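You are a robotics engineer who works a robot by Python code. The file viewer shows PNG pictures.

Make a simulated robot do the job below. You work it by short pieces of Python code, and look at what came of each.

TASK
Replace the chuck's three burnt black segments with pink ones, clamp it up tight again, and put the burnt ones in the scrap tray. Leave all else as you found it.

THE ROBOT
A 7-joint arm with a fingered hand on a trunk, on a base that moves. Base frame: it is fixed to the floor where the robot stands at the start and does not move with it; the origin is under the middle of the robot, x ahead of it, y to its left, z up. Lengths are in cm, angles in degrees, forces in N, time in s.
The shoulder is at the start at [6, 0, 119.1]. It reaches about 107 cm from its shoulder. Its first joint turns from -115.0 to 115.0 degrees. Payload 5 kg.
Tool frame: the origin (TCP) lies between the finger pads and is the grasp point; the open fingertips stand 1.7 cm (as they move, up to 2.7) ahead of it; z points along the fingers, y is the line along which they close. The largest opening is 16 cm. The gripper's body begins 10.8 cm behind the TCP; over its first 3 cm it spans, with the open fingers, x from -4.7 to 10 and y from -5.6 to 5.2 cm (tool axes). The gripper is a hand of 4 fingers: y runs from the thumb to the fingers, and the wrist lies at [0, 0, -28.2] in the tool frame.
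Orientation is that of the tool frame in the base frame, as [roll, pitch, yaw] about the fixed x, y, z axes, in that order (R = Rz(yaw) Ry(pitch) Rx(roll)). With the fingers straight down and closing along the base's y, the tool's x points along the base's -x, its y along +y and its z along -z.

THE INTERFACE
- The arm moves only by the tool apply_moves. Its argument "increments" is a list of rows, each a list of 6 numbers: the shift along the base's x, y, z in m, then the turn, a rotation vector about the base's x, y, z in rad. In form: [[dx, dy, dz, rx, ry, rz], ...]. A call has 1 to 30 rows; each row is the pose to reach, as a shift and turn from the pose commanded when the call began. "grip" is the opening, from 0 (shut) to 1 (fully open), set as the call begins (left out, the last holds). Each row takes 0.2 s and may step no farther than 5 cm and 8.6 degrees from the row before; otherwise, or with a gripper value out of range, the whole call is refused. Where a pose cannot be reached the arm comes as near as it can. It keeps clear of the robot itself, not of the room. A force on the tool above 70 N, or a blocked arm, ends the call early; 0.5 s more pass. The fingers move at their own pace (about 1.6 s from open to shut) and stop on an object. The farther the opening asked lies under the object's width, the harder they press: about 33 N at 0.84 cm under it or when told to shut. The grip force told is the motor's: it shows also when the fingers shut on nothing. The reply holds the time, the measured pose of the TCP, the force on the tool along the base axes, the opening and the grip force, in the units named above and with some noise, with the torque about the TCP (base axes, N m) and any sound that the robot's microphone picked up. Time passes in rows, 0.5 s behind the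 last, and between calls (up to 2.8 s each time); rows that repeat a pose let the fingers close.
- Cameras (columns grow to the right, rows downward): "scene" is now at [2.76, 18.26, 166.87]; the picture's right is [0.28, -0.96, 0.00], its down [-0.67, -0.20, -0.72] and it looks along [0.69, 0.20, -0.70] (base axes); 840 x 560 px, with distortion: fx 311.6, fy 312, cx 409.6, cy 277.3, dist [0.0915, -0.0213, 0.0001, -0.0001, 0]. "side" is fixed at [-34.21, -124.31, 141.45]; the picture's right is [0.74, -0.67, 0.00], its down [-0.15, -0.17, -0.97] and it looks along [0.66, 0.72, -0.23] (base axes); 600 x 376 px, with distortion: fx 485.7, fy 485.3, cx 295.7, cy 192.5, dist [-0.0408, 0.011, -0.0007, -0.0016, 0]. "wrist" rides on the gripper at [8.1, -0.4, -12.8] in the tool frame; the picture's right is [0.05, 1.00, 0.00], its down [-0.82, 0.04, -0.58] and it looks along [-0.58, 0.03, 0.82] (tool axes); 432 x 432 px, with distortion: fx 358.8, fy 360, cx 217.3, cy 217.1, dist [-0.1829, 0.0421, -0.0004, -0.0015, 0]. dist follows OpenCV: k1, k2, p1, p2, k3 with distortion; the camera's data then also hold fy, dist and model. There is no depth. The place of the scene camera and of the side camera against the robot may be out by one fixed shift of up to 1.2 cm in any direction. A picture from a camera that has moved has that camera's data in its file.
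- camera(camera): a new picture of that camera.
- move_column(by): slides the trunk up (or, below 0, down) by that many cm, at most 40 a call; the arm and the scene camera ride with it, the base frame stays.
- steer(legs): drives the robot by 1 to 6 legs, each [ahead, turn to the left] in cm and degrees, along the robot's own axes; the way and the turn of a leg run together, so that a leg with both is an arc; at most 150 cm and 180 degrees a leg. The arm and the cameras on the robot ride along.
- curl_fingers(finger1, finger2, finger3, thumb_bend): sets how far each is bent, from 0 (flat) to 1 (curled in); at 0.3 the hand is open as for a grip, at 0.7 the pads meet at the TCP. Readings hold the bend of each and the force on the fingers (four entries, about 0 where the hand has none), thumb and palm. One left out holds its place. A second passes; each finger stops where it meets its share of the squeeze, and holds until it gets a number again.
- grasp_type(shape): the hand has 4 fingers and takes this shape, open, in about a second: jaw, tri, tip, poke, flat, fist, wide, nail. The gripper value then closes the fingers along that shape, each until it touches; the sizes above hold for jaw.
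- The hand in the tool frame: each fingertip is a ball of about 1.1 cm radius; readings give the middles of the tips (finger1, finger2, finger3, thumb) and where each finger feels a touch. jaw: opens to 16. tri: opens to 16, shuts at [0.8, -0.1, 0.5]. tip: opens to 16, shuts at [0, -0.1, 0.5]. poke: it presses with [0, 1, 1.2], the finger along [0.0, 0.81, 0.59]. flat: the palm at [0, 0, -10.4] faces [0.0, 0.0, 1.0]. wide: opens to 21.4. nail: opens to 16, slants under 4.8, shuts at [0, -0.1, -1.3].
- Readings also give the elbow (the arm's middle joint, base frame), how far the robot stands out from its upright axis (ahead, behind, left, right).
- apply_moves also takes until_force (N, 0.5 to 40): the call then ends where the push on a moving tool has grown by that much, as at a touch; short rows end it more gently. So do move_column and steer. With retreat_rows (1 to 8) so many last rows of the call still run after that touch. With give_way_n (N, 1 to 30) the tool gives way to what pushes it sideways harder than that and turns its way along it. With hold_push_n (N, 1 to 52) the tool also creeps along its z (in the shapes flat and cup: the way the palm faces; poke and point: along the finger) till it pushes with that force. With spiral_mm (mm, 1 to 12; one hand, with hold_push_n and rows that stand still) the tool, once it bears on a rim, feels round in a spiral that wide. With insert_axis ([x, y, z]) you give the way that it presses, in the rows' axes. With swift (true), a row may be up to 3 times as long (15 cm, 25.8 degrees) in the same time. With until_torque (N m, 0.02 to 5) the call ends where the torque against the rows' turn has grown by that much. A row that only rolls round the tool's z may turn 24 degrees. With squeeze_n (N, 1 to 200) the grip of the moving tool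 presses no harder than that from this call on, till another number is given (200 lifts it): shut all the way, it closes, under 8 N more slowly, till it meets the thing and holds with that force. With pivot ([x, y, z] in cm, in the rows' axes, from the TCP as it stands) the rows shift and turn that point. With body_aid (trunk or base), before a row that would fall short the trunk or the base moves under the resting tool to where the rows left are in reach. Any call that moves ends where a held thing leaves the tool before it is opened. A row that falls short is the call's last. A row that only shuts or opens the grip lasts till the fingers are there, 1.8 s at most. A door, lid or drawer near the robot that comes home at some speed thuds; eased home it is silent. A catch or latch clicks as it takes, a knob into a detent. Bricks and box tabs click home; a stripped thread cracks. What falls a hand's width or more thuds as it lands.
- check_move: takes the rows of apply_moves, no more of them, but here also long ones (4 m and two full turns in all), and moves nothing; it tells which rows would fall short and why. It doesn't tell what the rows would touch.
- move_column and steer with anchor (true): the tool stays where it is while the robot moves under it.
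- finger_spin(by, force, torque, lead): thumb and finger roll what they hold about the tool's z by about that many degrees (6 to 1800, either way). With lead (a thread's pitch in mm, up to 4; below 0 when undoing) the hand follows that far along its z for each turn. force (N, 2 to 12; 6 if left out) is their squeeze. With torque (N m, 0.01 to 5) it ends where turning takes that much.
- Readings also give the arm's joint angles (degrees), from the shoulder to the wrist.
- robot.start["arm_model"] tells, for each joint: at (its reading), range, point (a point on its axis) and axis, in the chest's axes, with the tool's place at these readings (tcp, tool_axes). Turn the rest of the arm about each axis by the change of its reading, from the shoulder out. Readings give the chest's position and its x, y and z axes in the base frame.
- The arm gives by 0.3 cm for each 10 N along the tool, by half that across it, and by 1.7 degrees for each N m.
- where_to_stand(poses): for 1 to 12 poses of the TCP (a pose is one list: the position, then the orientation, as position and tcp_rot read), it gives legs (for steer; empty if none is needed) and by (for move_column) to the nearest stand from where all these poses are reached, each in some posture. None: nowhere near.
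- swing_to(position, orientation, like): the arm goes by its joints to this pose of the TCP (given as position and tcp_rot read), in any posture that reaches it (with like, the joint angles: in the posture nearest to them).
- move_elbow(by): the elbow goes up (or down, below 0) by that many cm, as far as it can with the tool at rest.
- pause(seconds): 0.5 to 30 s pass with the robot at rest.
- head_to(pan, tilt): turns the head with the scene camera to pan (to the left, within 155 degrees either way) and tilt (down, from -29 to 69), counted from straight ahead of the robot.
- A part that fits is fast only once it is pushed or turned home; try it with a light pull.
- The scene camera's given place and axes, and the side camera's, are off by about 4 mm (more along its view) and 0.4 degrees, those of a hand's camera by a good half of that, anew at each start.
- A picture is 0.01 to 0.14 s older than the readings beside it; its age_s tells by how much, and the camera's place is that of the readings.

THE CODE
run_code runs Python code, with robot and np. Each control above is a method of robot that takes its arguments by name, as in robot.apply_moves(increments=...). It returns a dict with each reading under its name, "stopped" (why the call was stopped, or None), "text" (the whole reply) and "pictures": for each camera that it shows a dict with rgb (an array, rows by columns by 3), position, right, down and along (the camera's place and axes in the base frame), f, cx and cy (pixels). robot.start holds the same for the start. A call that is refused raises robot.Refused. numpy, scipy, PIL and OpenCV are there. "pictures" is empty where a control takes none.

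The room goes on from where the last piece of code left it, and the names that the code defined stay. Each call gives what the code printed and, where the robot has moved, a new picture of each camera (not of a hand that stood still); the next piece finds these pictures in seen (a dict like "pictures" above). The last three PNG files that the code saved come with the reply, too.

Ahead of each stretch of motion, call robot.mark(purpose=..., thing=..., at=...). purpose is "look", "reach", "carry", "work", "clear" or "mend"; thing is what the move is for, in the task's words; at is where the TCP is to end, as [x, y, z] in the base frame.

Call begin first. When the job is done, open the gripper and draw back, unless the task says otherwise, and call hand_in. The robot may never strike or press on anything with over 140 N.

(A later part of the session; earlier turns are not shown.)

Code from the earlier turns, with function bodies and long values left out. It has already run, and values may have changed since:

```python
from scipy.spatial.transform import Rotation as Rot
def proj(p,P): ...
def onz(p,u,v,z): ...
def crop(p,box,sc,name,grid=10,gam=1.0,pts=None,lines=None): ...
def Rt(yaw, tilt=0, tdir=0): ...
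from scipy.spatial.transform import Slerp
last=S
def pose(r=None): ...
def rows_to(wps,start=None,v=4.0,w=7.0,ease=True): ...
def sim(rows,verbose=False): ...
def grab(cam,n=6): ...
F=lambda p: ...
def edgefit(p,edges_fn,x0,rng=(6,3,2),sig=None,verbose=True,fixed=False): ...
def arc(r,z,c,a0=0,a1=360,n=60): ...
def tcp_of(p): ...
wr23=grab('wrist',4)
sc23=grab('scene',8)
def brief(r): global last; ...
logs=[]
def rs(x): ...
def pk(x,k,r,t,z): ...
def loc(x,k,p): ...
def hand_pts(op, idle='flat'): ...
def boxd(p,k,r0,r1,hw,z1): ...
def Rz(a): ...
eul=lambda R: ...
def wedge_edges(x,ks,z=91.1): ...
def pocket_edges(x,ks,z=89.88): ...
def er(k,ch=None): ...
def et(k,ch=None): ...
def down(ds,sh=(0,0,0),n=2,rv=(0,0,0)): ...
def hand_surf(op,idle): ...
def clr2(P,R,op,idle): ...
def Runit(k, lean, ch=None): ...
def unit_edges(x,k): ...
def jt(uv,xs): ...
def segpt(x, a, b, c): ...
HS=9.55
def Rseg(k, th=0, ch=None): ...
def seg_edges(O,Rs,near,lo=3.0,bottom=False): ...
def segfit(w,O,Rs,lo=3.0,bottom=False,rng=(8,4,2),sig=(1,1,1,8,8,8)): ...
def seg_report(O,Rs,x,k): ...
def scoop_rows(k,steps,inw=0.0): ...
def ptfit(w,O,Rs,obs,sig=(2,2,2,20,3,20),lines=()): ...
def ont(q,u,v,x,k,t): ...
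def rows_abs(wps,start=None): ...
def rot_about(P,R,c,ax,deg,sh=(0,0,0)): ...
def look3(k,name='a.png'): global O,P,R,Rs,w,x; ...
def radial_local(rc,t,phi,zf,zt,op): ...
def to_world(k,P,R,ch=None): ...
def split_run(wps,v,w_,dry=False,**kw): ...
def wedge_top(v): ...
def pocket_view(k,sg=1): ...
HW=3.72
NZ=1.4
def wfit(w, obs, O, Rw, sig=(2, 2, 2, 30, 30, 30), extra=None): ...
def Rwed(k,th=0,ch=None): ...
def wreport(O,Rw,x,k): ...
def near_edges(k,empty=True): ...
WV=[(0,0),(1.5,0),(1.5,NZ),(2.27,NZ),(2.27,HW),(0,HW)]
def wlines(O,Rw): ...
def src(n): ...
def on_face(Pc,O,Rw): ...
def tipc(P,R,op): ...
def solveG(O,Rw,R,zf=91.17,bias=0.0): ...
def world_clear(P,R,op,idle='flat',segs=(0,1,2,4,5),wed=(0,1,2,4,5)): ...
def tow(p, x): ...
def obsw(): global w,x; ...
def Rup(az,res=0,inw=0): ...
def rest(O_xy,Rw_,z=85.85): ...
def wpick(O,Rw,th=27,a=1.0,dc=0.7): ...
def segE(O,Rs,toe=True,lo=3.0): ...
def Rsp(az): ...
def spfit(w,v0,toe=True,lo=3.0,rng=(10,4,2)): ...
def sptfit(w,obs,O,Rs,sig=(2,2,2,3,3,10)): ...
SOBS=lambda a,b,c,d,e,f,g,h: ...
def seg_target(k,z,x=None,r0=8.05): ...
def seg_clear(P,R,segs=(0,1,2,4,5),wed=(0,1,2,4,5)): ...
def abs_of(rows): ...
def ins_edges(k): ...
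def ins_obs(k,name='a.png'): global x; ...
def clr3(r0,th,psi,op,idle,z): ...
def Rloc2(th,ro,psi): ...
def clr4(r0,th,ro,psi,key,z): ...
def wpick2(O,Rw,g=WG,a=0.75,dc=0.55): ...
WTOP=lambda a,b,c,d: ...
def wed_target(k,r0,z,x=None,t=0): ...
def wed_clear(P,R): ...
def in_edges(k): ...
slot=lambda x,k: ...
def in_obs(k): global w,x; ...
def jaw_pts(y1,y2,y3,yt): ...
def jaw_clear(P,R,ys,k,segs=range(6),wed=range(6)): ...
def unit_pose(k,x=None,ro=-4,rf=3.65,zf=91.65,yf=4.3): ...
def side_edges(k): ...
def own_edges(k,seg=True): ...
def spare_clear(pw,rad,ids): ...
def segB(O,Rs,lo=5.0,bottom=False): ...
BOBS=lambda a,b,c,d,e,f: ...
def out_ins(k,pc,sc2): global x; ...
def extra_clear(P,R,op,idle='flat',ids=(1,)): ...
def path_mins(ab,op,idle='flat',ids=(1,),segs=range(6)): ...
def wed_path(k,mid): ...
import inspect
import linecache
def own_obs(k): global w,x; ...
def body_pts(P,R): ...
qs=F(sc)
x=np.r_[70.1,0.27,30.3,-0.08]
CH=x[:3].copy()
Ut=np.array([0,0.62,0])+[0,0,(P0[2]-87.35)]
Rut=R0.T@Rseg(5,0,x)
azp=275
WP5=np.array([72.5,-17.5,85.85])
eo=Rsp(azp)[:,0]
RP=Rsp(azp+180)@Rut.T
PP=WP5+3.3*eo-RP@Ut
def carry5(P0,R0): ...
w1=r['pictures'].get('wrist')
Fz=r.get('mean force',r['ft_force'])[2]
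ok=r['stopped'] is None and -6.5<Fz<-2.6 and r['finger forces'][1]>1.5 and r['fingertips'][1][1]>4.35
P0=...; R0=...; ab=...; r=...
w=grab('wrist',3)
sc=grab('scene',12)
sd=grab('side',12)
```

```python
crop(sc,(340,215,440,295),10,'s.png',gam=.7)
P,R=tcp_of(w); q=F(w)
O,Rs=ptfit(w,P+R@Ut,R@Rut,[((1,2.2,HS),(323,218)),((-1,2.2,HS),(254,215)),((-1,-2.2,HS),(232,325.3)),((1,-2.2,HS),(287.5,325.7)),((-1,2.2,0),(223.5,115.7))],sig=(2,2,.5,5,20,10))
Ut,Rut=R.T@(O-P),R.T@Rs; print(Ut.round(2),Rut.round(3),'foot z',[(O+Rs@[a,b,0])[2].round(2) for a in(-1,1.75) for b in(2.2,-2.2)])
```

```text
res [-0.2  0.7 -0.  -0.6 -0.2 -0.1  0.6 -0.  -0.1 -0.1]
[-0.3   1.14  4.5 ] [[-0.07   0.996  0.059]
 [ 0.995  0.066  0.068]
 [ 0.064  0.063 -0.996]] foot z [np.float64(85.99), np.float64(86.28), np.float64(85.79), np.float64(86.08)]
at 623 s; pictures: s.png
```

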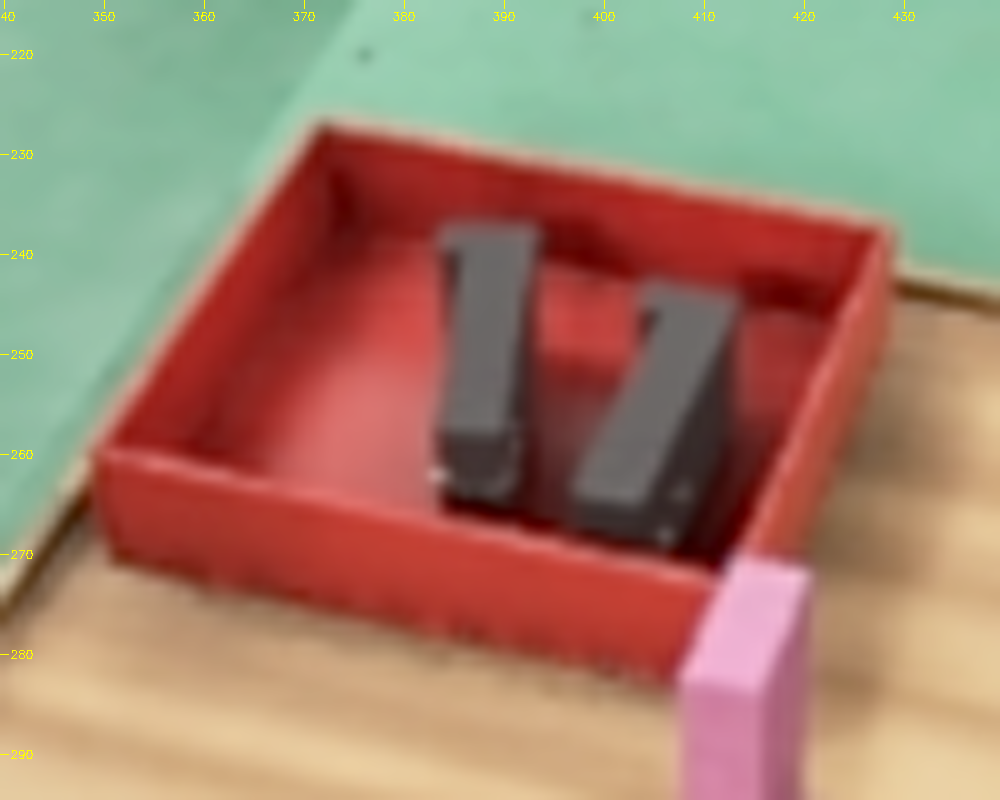

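```python
qs=F(sc)
print('rim',[onz(qs,u,v,90.9).round(1).tolist() for u,v in((371.5,226.5),(429.5,237),(349.3,259.5),(413,273))])
print('seg2',[onz(qs,u,v,90.9).round(1).tolist() for u,v in((383.3,237),(393.7,237),(383.3,257.5),(391,257.5))])
print('seg1',[onz(qs,u,v,90.9).round(1).tolist() for u,v in((403.7,243),(413.7,244),(396.7,263.5),(404.3,264.5))])
for z in (90.5,91.0,91.5): print(z,[loc(CH,5,onz(qs,u,v,z)).tolist() for u,v in((561,276),(570,281.5),(563,286),(556,281))])
print(HW,NZ,WV)
```

```text
rim [[84.1, 52.0, 90.9], [84.0, 33.4, 90.9], [67.8, 52.2, 90.9], [67.6, 33.9, 90.9]]
seg2 [[80.1, 46.7, 90.9], [81.0, 43.7, 90.9], [71.2, 43.5, 90.9], [71.9, 41.5, 90.9]]
seg1 [[79.1, 40.0, 90.9], [79.4, 37.0, 90.9], [69.9, 39.2, 90.9], [70.1, 37.1, 90.9]]
90.5 [[8.24, 0.9, 90.5], [7.94, -1.6, 90.5], [5.21, -1.18, 90.5], [5.63, 0.87, 90.5]]
91.0 [[7.63, 0.76, 91.0], [7.34, -1.71, 91.0], [4.63, -1.29, 91.0], [5.05, 0.73, 91.0]]
91.5 [[7.03, 0.63, 91.5], [6.74, -1.82, 91.5], [4.05, -1.41, 91.5], [4.47, 0.6, 91.5]]
3.72 1.4 [(0, 0), (1.5, 0), (1.5, 1.4), (2.27, 1.4), (2.27, 3.72), (0, 3.72)]
at 623 s; pictures: none, as the robot has not moved
```

```python
def obox(p,c,az,half,top):
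    d=(p-np.r_[c,0])@Rsp(az); e=np.c_[np.abs(d[:,0])-half[0],np.abs(d[:,1])-half[1],d[:,2]-top]
    return np.linalg.norm(np.maximum(e,0),axis=1)+np.minimum(e.max(1),0)
TOB=[((75.9,51.95),0,(8.3,.25),90.95),((75.9,33.8),0,(8.3,.25),90.95),((83.85,42.8),0,(.25,9.4),90.95),((67.9,42.8),0,(.25,9.4),90.95),((76.0,43.55),14,(4.8,1.05),91.05),((79.6,45.7),14,(.8,.9),91.05),((74.6,38.2),0,(4.8,1.2),91.05)]
def tray_gap(p,rad): return min(float((obox(p,*o)-rad).min()) for o in TOB)
SG=np.array([[a,b,c] for a in(-1,1) for b in(-2.2,0,2.2) for c in np.linspace(0,9.55,8)]+[[1.75,b,c] for b in(-2.2,0,2.2) for c in(0,1.4)])
Hc=jaw_pts(1.35,3.54,.31,-1.3); Ho=jaw_pts(3.4,3.3,3.4,-1.45)
def tray_pose(v):
    R=Rt(180+v[2],v[3],v[2])@Rot.from_euler('x',v[4],degrees=True).as_matrix(); s=(Ut+SG@Rut.T)@R.T
    return np.array([v[0],v[1],86.6-s[:,2].min()]),R
def score(v,full=False):
    P,R=tray_pose(v); s=P+(Ut+SG@Rut.T)@R.T
    a=tray_gap(s,0); b=min(tray_gap(H[:,:3]@R.T+P,H[:,3]) for H in(Hc,Ho))
    piv=P+R@(Ut+Rut@[0,2.2,0]); u=R@Rut[:,2]; u[2]=0; u/=np.linalg.norm(u); n=np.array([-u[1],u[0],0])
    lie=np.array([piv+u*l+n*m+[0,0,2] for l in np.linspace(0,9.55,6) for m in(-1,1)]); c=tray_gap(lie,0)
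    return (a,b,c) if full else min(a,b,c)
from scipy.optimize import minimize
best=max(([xx,yy,ya,ti,ro] for xx in(76,77,78,79) for yy in(46.5,47,47.5,48) for ya in(-10,0,10,20) for ti in(34,42) for ro in(0,6,12)),key=score)
so=minimize(lambda v:-score(v)+1e-4*((v[3]-38)**2+v[4]**2),best,method='Nelder-Mead',options=dict(initial_simplex=np.array(best)+np.vstack([np.zeros(5),np.diag([.7,.4,5,4,4])]),maxfev=300)); print(best,so.x.round(1),np.round(score(so.x,True),2))
PT,RT=tray_pose(so.x); print(PT,eul(RT))
```

```text
[76, 47, 20, 34, 6] [75.7 47.  26.1 25.7  9.5] [0.98 0.03 0.03]
[75.702 46.995 92.038] [-170.50262852944755, 25.735240381267477, -153.94970124306292]
at 623 s; pictures: none, as the robot has not moved
```

```python
def score2(v,h,full=False):
    P,R=tray_pose(v); P=P+[0,0,h]; s=P+(Ut+SG@Rut.T)@R.T
    a=tray_gap(s,0); b=min(tray_gap(H[:,:3]@R.T+P,H[:,3]) for H in(Hc,Ho))
    piv=P+R@(Ut+Rut@[0,2.2,0]); u=R@Rut[:,2]; u[2]=0; u/=np.linalg.norm(u); n=np.array([-u[1],u[0],0]); piv[2]=86.6
    lie=np.array([piv+u*l+n*m+[0,0,2] for l in np.linspace(0,9.55,6) for m in(-1,1)]); c=tray_gap(lie,0)
    return (a,b,c,piv.round(1),lie[-1].round(1)) if full else min(a,b,c+.1)
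import itertools
for h in (0,0.5,1.0):
    cands=sorted(([xx,yy,ya,ti,ro] for xx in(77,78,79,80) for yy in(47,47.7,48.4) for ya in(-15,0,15) for ti in(34,) for ro in(0,10)),key=lambda v:-score2(v,h))[:2]
    for best in cands:
        so=minimize(lambda v:-score2(v,h)+1e-4*((v[3]-36)**2+v[4]**2)+max(0,33-v[3]),best,method='Nelder-Mead',options=dict(initial_simplex=np.array(best)+np.vstack([np.zeros(5),np.diag([.7,.4,5,4,4])]),maxfev=200)); print(h,so.x.round(1),score2(so.x,h,True))
```

```text
0 [75.9 47.1 43.2 33.1 16.1] (0.22936852639568883, 0.19358270528208021, 0.09567932078891772, array([76.7, 47.7, 86.6]), array([67.6, 44.8, 88.6]))
0 [77.2 46.6 39.2 33.  20.7] (0.09554876020016378, 0.06125438139538919, 0.43786978891042705, array([78.2, 47. , 86.6]), array([68.7, 45.7, 88.6]))
0.5 [75.9 47.4 25.8 38.4 -4.4] (0.035799929226314475, 0.035808795602054744, 0.16523868745660764, array([76.4, 49.5, 86.6]), array([68.3, 44.3, 88.6]))
0.5 [75.6 46.9 38.8 34.  14.7] (0.5111362020889345, 0.5107648489982974, 0.4175476907671083, array([76.5, 47.6, 86.6]), array([67.2, 45. , 88.6]))
1.0 [77.3 46.8 33.4 36.3 11.2] (0.5722772562955935, 0.5721888928926457, 0.47216461650162955, array([78.2, 47.9, 86.6]), array([69. , 45.1, 88.6]))
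1.0 [78.6 47.1 29.8 33.3  9.5] (0.4872762785562089, 0.48465070399181687, 0.4772626444622098, array([79.2, 48.1, 86.6]), array([69.9, 45.7, 88.6]))
at 623 s; pictures: none, as the robot has not moved
```

```python
vT=[76.2,46.9,38,34,14.5]; PT,RT=tray_pose(vT); print(PT,eul(RT),score2(vT,0.3,True))
P0,R0=pose()
wps=[(P0+[0.3,0,2.0],R0),(np.array([76.5,-18,98.5]),R0),(np.array([79,-10.5,102.6]),Rt(185)),(np.array([80.5,-3.5,102.8]),Rt(188))]
rows=rows_to(wps,v=2.4,w=7); sim(rows); ab=abs_of(rows)
def held_gap(P,R):
    s=P+(Ut+SG@Rut.T)@R.T; p=(s-[CH[0],CH[1],0])@Rz(CH[2])
    return round(float(min(boxd(p,k,6.92,8.92,2.2,96.95).min() for k in range(5))),1)
hg=[held_gap(*a) for a in ab]; nb=[min(jaw_clear(p,R_,(1.35,3.54,.31,-.8),5)['nb']) for p,R_ in ab]; print(hg,nb)
if min(hg)>0.8 and min(nb)>0.8:
    robot.mark(purpose='carry',thing='far burnt segment to the scrap tray',at=[float(a) for a in PT])
    r=brief(robot.apply_moves(increments=rows,squeeze_n=14)); print(r['joint angles'])
    wW=grab('wrist',6); crop(wW,(100,0,340,160),4.5,'a.png',grid=20,gam=.7)
```

```text
[76.2  46.9  92.03] [-165.5, 34.0, -142.0] (0.5329479202557437, 0.2635154108862159, -0.12114971994374457, array([77. , 47.7, 86.6]), array([67.8, 45.1, 88.6]))
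n 13 end q [  20.   44.   39.   49.  -64.  115. -127.] max err 0.0 min shelf gap 7.1
[9.7, 9.4, 8.5, 7.5, 6.8, 5.3, 4.2, 4.1, 4.7, 5.2, 5.2, 3.7, 3.1] [5.29, 5.3, 5.0, 4.73, 4.95, 4.8, 4.59, 4.54, 5.12, 5.42, 5.96, 5.26, 4.96]
None [80.5, -3.58, 102.82] [180.0, -0.1, -172.0] F [0.1, -0.2, -2.1] T [-0.04, 0.02, -0.01] open 0.48 [8.6, 0.8, 7.8, 0.1, 7.9] [-0.04, 3.39, 0.5] [0.04, -0.59, 0.21] idle 1.23 0.31 ['touch: [[2.12, 1.77, 0.05], [0.03, 2.38, 0.52], [-2.14, 2.27, -1.02], [-0.18, 0.4, 0.25]]']
[19.9, 44.2, 38.9, 48.8, -64.1, 114.9, -127.7]
at 626 s; pictures: scene, wrist, side, a.png
```

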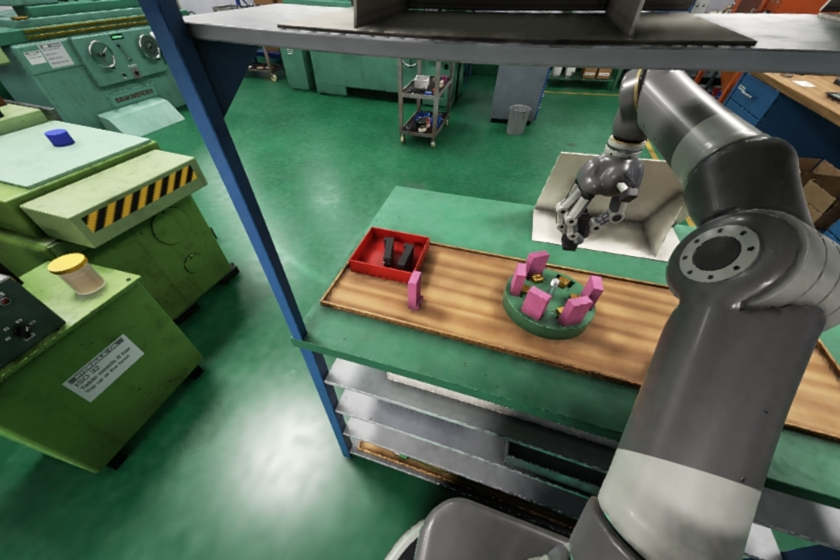

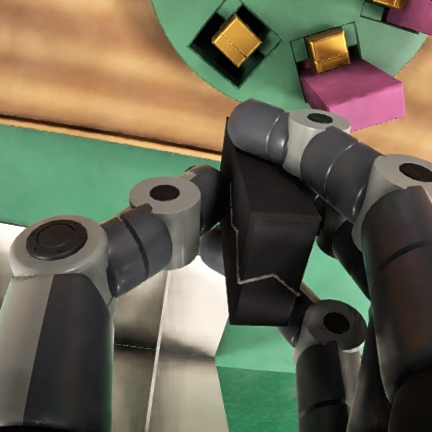

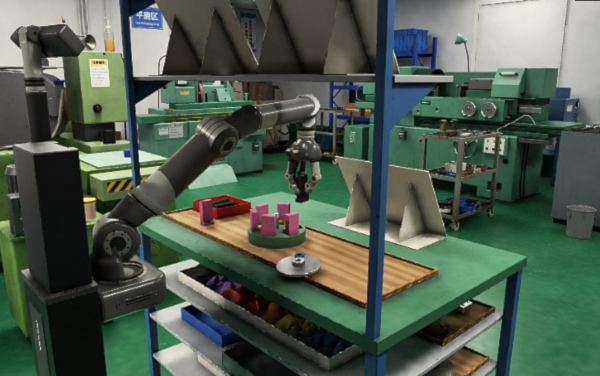

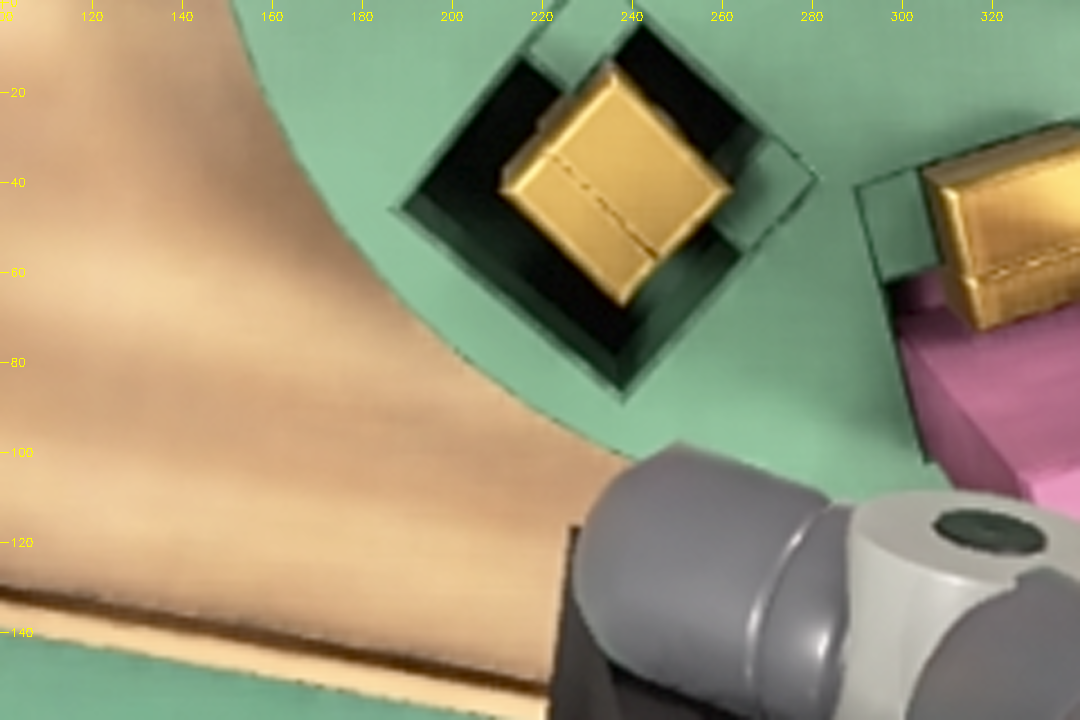

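```python
P0,R0=pose(); sl=Slerp([0,1],Rot.from_matrix([R0,RT]))
PT=PT+[0.3,0.1,0]
wps=[(np.array([81,12,102.3]),sl(.15).as_matrix()),(np.array([79,30,100.5]),sl(.5).as_matrix()),(np.array([77,44,98.7]),sl(.92).as_matrix()),(PT+[0,0,4.3],RT),(PT+[0,0,2.2],RT)]
rows=rows_to(wps,v=3.2,w=7); sim(rows); ab=abs_of(rows)
hg=[held_gap(*a) for a in ab]; tg=[round(min(tray_gap(p+(Ut+SG@Rut.T)@R_.T,0),tray_gap(Hc[:,:3]@R_.T+p,Hc[:,3])),1) for p,R_ in ab]; print(hg,tg)
ck=robot.check_move(increments=rows_abs(ab+[(PT,RT)]))['text']; print(ck)
if min(hg)>0.8 and min(tg)>0.6 and ck.startswith('every row'):
    r=brief(robot.apply_moves(increments=rows)); print(r['joint angles'])
    w=grab('wrist',4); q=F(w)
    def tob_lines():
        out=[]
        for c,az,h_,top in TOB: out.append(np.array([np.r_[c,top]+Rsp(az)@[a*h_[0],b*h_[1],0] for a,b in((1,1),(1,-1),(-1,-1),(-1,1),(1,1))]))
        return [np.vstack([np.linspace(L[i],L[i+1],8) for i in range(4)]) for L in out]
    def vis(q,L): return L[((L-q['position'])@np.array(q['along']))/np.linalg.norm(L-q['position'],axis=1)>0.72]
    crop(w,(0,0,432,432),2,'a.png',grid=20,gam=.7,lines=[proj(q,vis(q,L)) for L in tob_lines() if len(vis(q,L))>1])
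```

```text
n 19 end q [-15.  43.  45.  77. -81.  60. -61.] max err 0.0 min shelf gap 7.3
[2.3, 1.0, 1.0, 2.0, 3.7, 6.3, 9.1, 11.4, 13.9, 16.6, 19.4, 22.2, 25.0, 27.9, 30.7, 33.5, 35.8, 36.7, 36.6] [32.5, 30.4, 27.5, 24.7, 22.0, 19.1, 16.1, 13.2, 10.5, 7.9, 5.5, 4.1, 3.6, 3.1, 2.7, 2.4, 1.4, 1.0, 0.7]
every row is in reach
fingertips at the last pose, as now bent (base frame): [[74.2, 46.7, 89.6], [75.1, 50.0, 90.9], [78.5, 48.8, 93.2], [76.8, 46.5, 92.0]]
None [76.34, 46.96, 94.2] [-165.4, 34.1, -142.1] F [0.1, 0.0, -2.2] T [0.02, -0.01, 0.02] open 0.26 [9.4, 1.2, 7.9, 0.0, 8.2] [-0.04, 3.39, 0.5] [0.05, -0.58, 0.29] idle 1.19 0.27 ['touch: [[2.22, 1.74, 0.02], [0.17, 2.41, 0.62], [-2.22, 2.33, -1.04], [-0.12, 0.39, 0.27]]']
[-15.7, 43.0, 44.6, 77.2, -81.7, 60.2, -60.2]
at 630 s; pictures: scene, wrist, side, a.png
```

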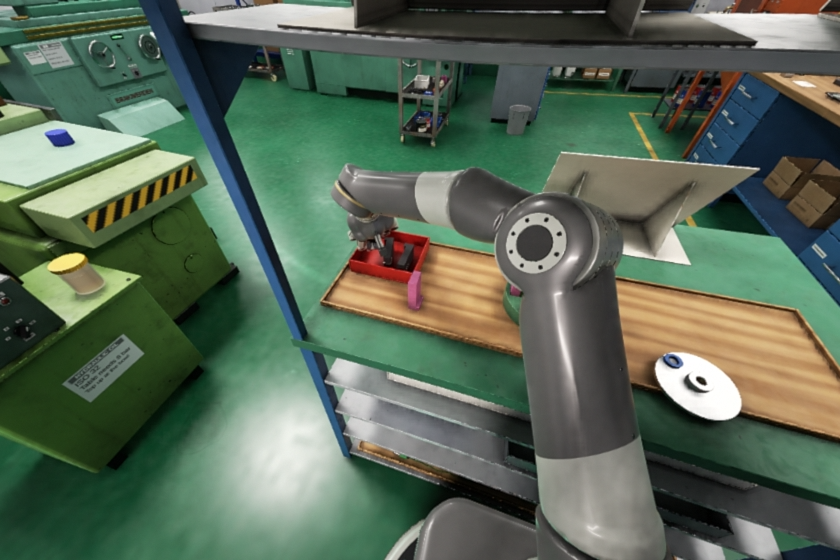

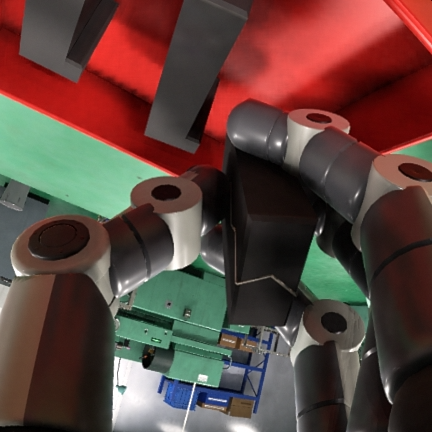

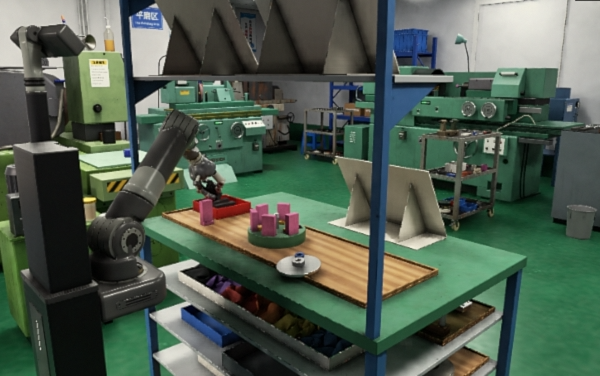

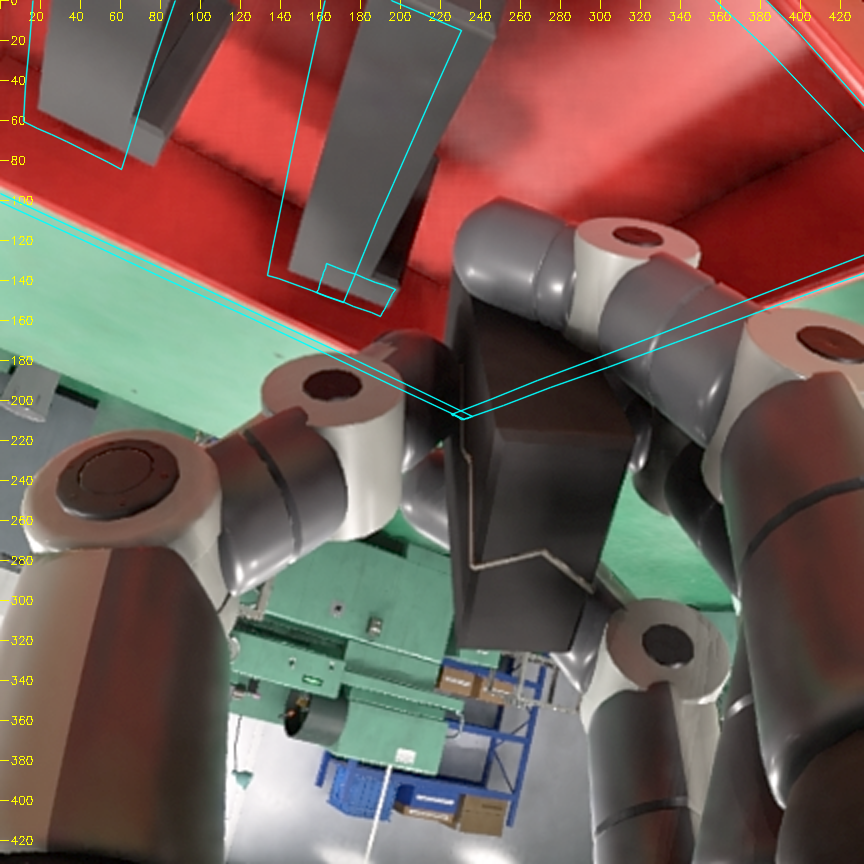

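```python
print([onz(q,u,v,90.95).round(1).tolist() for u,v in((144,135),(183,0),(241,16),(194,153),(385,0),(432,52))])
r=brief(robot.apply_moves(increments=down([0.3,0.7,1.1,1.45,1.75,2.0,2.2,2.4,2.6],(0.15,0.45,0),3),until_force=3.5))
w=grab('wrist',3); P,R=tcp_of(w); print((P+(Ut+SG@Rut.T)@R.T)[:,2].min())
```

```text
[[80.4, 44.1, 91.0], [71.7, 42.0, 91.0], [71.0, 43.7, 91.0], [79.7, 46.8, 91.0], [67.6, 46.2, 91.0], [67.6, 48.5, 91.0]]
None [76.58, 47.4, 91.82] [-165.4, 34.4, -142.1] F [-0.6, -0.8, 1.4] T [0.0, -0.05, 0.0] open 0.17 [8.6, 2.3, 7.8, 0.0, 10.2] [-0.06, 3.38, 0.56] [0.09, -0.52, 0.29] idle 1.19 0.14 ['touch: [[2.2, 1.63, 0.06], [0.07, 2.38, 0.52], [-2.17, 2.2, -1.21], [-0.17, 0.45, 0.27]]']
86.32903669324355
at 633 s; pictures: scene, wrist, side
```

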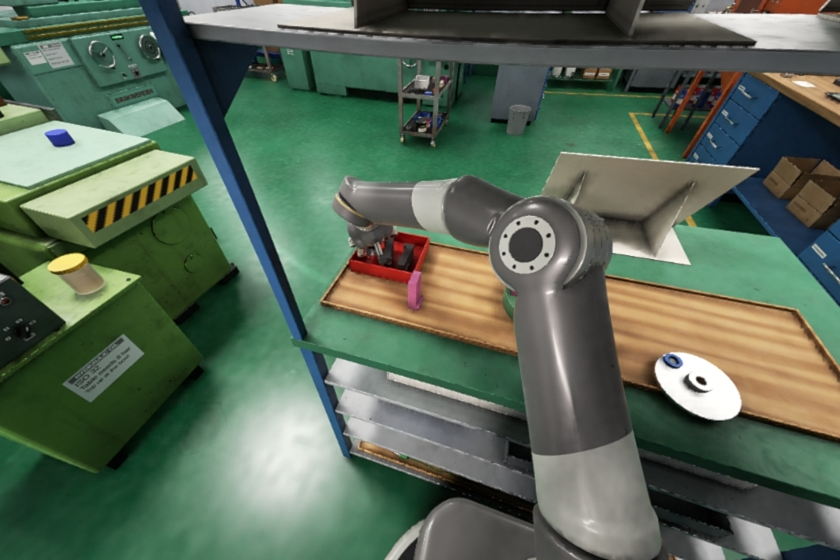

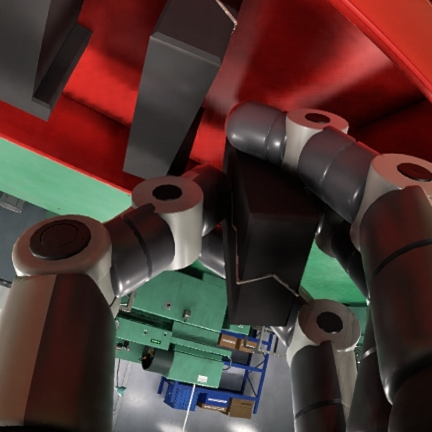

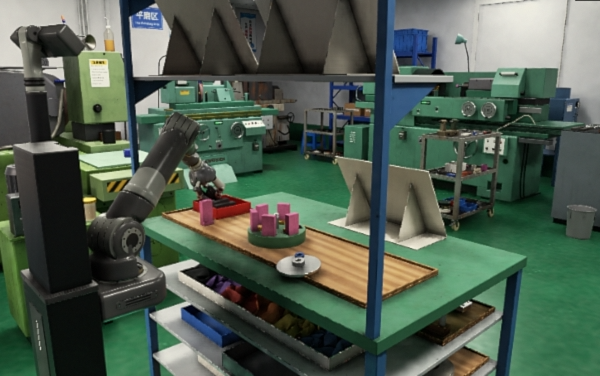

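```python
TOB=[((75.9,52.3),0,(8.3,.25),90.95),((75.9,34.1),0,(8.3,.25),90.95),((83.85,42.8),0,(.25,9.4),90.95),((67.7,42.8),0,(.25,9.4),90.95),((75.7,43.95),14,(4.8,1.0),91.0),((79.3,45.9),14,(.7,.9),91.0),((74.6,38.6),0,(4.8,1.2),91.0)]
H2=jaw_pts(3.4,3.4,3.4,-3.6); pw=H2[:,:3]@R.T+P
g_=[round(tray_gap(pw[H2[:,4]==l],H2[H2[:,4]==l,3]),2) for l in range(4)]; print(g_)
robot.mark(purpose='clear',thing='far burnt segment in the scrap tray',at=[75.0,46.0,99.0])
if min(g_)>0.05:
    r=brief(robot.apply_moves(increments=down([-0.1]*7),grip=0.285,squeeze_n=200)); print(r['bend'],r['finger_force'])
    w=grab('wrist',3)
```

```text
[-0.12, -0.03, 0.57, 0.21]
at 633 s; pictures: none, as the robot has not moved
```

```python
r=brief(robot.apply_moves(increments=down([-0.25,-0.35,-0.35,-0.35,-0.35,-0.35,-0.35],(0,-0.1,0),1),grip=0.28,squeeze_n=200)); print(r['bend'],r['finger_force'])
w=grab('wrist',3); crop(grab('scene',8),(340,215,440,295),10,'s.png',gam=.7)
```

```text
None [76.53, 47.34, 92.12] [-165.5, 34.5, -142.3] F [0.78, -1.51, 1.08] T [0.18, 0.0, -0.06] open 5.85 [8.8, 1.1, 10.2, 0.0, 0.0] [0.06, 5.81, 0.61] [0.0, -3.46, 0.38] idle 3.97 4.04 ['touch: [[2.23, 4.3, -0.14], [0.01, 4.9, 0.67], [-2.16, 4.16, 0.27], -]']
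[0.56, 0.46, 0.56, 0.59] 0.1
at 637 s; pictures: scene, wrist, side, s.png
```

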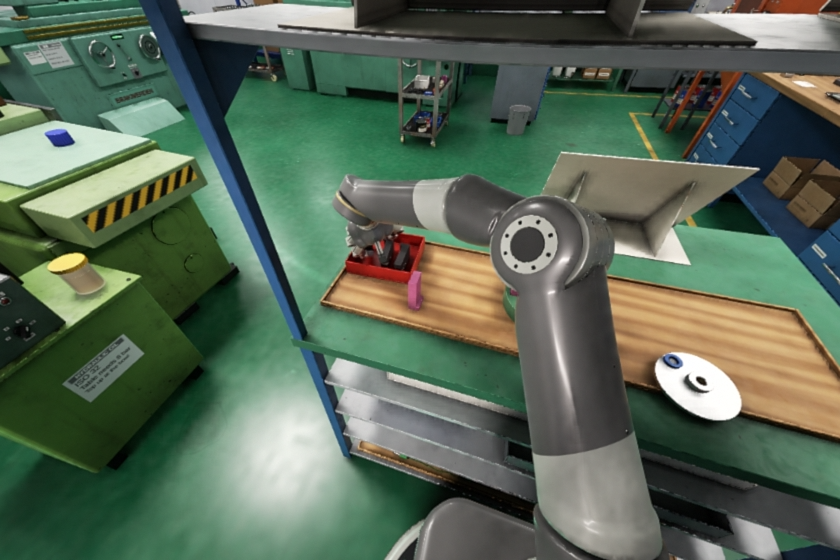

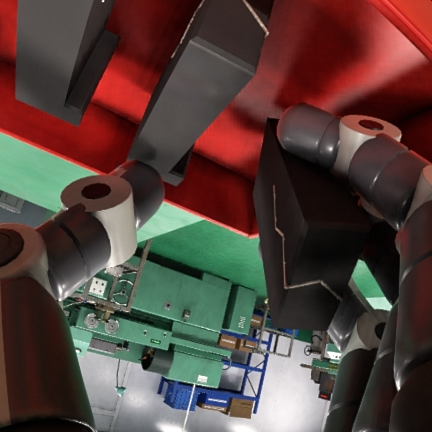

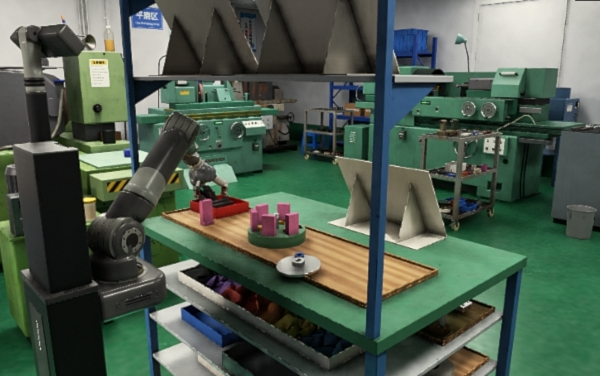

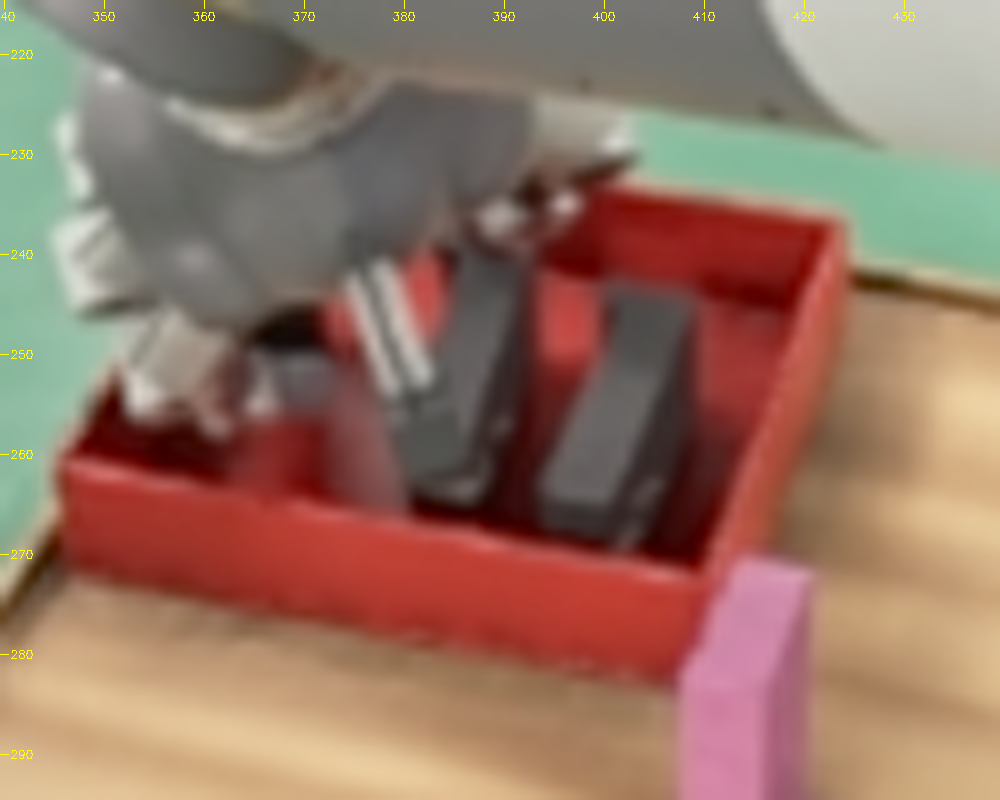

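```python
robot.mark(purpose='mend',thing='burnt segment stuck between the outer fingers, off into the tray',at=[float(a) for a in pose()[0]])
r=brief(robot.curl_fingers(finger1=0.555,finger2=0.605,finger3=0.555)); print(r['bend'],r['finger_force'])
w=grab('wrist',3); crop(grab('scene',8),(340,215,440,295),10,'s.png',gam=.7)
```

```text
None [76.59, 47.34, 92.03] [-165.4, 34.1, -142.3] F [-0.38, 0.22, 0.27] T [0.03, 0.04, 0.0] open 6.74 [0.5, 0.0, 0.1, 0.1, 0.0] [0.04, 3.46, 0.69] [0.0, -3.46, 0.38] idle 4.24 4.08 ['touch: [[3.77, 4.03, 1.79], -, -, -]']
[0.55, 0.58, 0.55, 0.59] 0.3
at 638 s; pictures: scene, wrist, side, s.png
```

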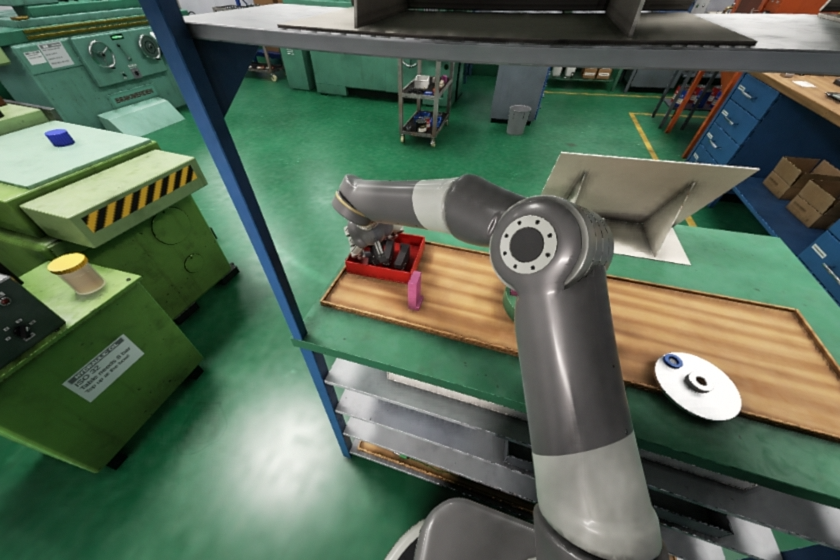

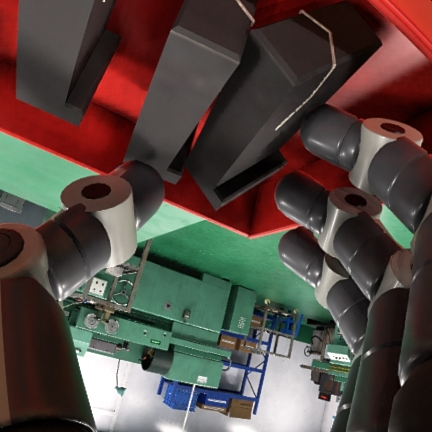

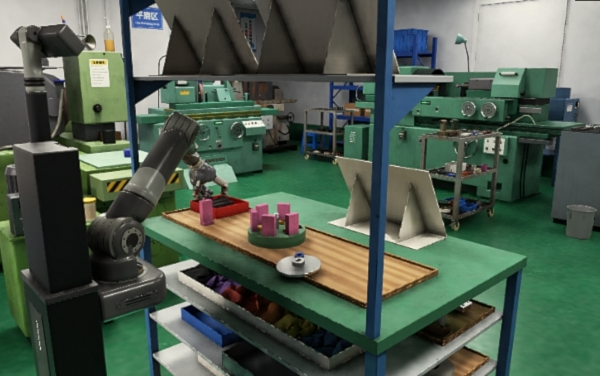

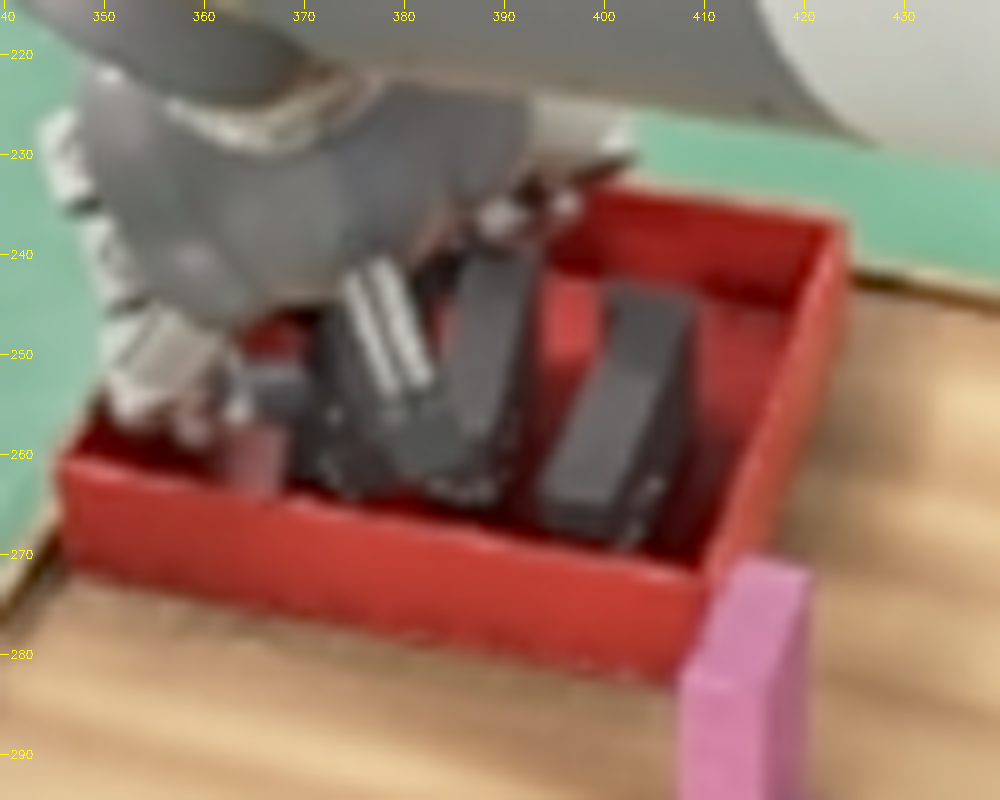

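```python
import re
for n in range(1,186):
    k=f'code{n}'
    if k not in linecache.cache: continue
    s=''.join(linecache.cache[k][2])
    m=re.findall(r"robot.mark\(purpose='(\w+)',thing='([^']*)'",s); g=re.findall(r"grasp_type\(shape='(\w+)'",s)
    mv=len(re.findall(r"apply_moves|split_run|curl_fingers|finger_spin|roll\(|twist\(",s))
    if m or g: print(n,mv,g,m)
```

```text
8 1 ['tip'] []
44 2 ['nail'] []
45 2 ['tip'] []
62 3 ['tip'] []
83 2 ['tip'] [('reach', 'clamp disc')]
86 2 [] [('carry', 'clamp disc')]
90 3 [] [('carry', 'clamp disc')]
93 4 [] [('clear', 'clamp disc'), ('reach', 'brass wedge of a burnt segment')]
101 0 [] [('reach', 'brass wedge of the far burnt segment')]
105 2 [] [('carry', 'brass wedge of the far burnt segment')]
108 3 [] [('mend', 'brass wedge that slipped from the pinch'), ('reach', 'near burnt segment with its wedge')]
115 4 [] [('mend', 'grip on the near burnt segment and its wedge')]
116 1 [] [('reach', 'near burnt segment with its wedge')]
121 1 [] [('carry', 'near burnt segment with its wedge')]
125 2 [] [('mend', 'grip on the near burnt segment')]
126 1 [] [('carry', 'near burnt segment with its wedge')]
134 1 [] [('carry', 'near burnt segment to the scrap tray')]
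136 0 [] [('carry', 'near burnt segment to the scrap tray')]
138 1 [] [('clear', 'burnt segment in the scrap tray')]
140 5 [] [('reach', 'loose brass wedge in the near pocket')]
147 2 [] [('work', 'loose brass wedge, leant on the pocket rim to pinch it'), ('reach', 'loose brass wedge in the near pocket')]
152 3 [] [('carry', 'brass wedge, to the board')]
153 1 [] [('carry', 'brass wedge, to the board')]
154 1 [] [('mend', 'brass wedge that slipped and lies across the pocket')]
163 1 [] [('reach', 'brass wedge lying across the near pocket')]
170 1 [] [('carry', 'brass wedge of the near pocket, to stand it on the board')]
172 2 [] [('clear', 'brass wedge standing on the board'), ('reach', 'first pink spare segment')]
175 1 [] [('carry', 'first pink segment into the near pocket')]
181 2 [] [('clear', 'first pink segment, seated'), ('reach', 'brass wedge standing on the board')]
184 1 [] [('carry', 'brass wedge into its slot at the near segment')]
at 638 s; pictures: none, as the robot has not moved
```

```python
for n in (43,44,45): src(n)
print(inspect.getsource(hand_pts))
xw=edgefit(wW,lambda x:pocket_edges(x,[5,0],89.88+x[3])+wedge_edges(x,[0],91.1+x[3])+[(pk(x,5,6.2,s_*2.33,89.88+x[3]),pk(x,5,9.25,s_*2.33,89.88+x[3])) for s_ in(1,-1)]+[(pk(x,5,9.25,2.33,89.88+x[3]),pk(x,5,9.25,-2.33,89.88+x[3])),arc(10.15,89.88+x[3],x,x[2]+255,x[2]+330,25)],np.r_[CH,-.05],rng=(8,4,2),sig=[1,1,1,.05]); print(xw)
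O,Rw=wfit(wW,WTOP((235.5,13.7),(210.5,40.5),(263,41.5),(238,68)),pk(xw,5,5.7,0,87.38+xw[3]),Rwed(5,0,xw),sig=(2,2,.05,.2,.2,10)); wreport(O,Rw,xw,5)
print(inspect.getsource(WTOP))
```

```text
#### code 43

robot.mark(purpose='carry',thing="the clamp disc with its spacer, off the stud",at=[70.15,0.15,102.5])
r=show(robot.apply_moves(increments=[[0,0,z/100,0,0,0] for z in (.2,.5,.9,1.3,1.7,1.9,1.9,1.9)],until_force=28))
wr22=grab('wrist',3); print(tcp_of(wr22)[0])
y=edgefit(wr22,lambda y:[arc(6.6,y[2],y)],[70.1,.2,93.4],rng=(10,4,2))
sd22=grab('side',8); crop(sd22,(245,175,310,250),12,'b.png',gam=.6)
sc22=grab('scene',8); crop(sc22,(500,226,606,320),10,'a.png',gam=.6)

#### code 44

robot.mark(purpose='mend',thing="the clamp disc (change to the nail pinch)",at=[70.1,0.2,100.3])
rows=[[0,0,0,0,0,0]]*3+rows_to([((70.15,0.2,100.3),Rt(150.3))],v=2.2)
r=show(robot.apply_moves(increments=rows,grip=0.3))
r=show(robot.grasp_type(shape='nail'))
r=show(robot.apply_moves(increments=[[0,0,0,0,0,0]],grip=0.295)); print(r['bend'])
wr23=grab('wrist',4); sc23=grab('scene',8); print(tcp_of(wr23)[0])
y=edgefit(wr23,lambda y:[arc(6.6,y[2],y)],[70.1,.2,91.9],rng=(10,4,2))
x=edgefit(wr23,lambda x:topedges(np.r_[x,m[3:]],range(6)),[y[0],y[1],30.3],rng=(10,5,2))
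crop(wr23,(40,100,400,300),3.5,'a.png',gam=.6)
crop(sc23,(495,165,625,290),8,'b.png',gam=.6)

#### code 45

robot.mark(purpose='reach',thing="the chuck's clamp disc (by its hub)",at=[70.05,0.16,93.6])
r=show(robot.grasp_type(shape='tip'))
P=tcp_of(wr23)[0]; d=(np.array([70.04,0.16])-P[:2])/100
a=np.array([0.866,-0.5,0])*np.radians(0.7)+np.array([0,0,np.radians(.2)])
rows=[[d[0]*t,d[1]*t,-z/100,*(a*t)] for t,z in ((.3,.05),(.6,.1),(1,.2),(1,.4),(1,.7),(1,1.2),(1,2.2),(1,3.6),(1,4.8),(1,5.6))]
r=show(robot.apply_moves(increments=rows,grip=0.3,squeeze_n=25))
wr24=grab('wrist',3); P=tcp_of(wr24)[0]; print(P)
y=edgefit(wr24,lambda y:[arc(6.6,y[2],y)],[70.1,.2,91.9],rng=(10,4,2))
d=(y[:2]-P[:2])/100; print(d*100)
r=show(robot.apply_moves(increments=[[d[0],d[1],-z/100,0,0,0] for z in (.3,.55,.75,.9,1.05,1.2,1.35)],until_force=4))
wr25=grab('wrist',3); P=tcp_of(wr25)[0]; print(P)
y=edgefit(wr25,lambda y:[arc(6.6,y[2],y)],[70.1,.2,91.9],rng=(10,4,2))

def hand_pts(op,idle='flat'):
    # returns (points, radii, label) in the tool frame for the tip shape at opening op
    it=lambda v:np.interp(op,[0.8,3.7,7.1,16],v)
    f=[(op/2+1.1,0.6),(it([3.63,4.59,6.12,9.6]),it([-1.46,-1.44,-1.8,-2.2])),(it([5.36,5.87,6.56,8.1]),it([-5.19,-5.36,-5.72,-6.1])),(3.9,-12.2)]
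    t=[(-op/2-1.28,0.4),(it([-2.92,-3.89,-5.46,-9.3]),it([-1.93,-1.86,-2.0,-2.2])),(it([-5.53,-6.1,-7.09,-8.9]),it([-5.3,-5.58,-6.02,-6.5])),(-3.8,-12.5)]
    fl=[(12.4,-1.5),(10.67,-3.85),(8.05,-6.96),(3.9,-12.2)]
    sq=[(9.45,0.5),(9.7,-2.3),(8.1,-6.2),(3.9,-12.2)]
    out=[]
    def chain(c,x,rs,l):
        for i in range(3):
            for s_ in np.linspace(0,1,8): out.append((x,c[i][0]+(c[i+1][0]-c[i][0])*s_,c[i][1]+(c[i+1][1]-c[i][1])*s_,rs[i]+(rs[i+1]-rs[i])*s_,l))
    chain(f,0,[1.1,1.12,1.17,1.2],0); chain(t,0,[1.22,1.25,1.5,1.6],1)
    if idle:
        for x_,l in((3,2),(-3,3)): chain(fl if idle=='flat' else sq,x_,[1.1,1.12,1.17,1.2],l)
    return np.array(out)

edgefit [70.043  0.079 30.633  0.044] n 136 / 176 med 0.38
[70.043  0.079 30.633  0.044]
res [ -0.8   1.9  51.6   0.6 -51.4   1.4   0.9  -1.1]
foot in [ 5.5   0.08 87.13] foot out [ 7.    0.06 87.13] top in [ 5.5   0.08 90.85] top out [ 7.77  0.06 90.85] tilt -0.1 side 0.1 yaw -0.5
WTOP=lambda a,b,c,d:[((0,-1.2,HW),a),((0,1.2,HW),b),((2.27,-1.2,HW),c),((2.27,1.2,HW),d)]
at 638 s; pictures: none, as the robot has not moved
```

```python
O,Rw=wfit(wW,WTOP((235.5,13.7),(263,41.5),(210.5,40.5),(238,68)),pk(xw,5,5.7,0,87.38+xw[3]),Rwed(5,0,xw),sig=(2,2,.05,.2,.2,10)); wreport(O,Rw,xw,5)
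crop(wr23,(0,60,432,360),2.6,'a.png',grid=20,gam=.6)
crop(sc23,(495,165,625,290),8,'b.png',gam=.6)
print(type(logs),len(logs)); 
for i,l in enumerate(logs):
    s=str(l if not isinstance(l,dict) else l.get('text',l))
    if 'nail' in s: print(i,s[:1500])
```

```text
res [ 0.3  0.8 -0.7 -0.   0.7  0.5 -0.3 -1.4]
foot in [ 5.45  0.06 87.39] foot out [ 6.95 -0.02 87.39] top in [ 5.45  0.06 91.11] top out [ 7.72 -0.06 91.11] tilt -0.0 side -0.0 yaw -3.0
<class 'list'> 4
at 638 s; pictures: a.png, b.png
```

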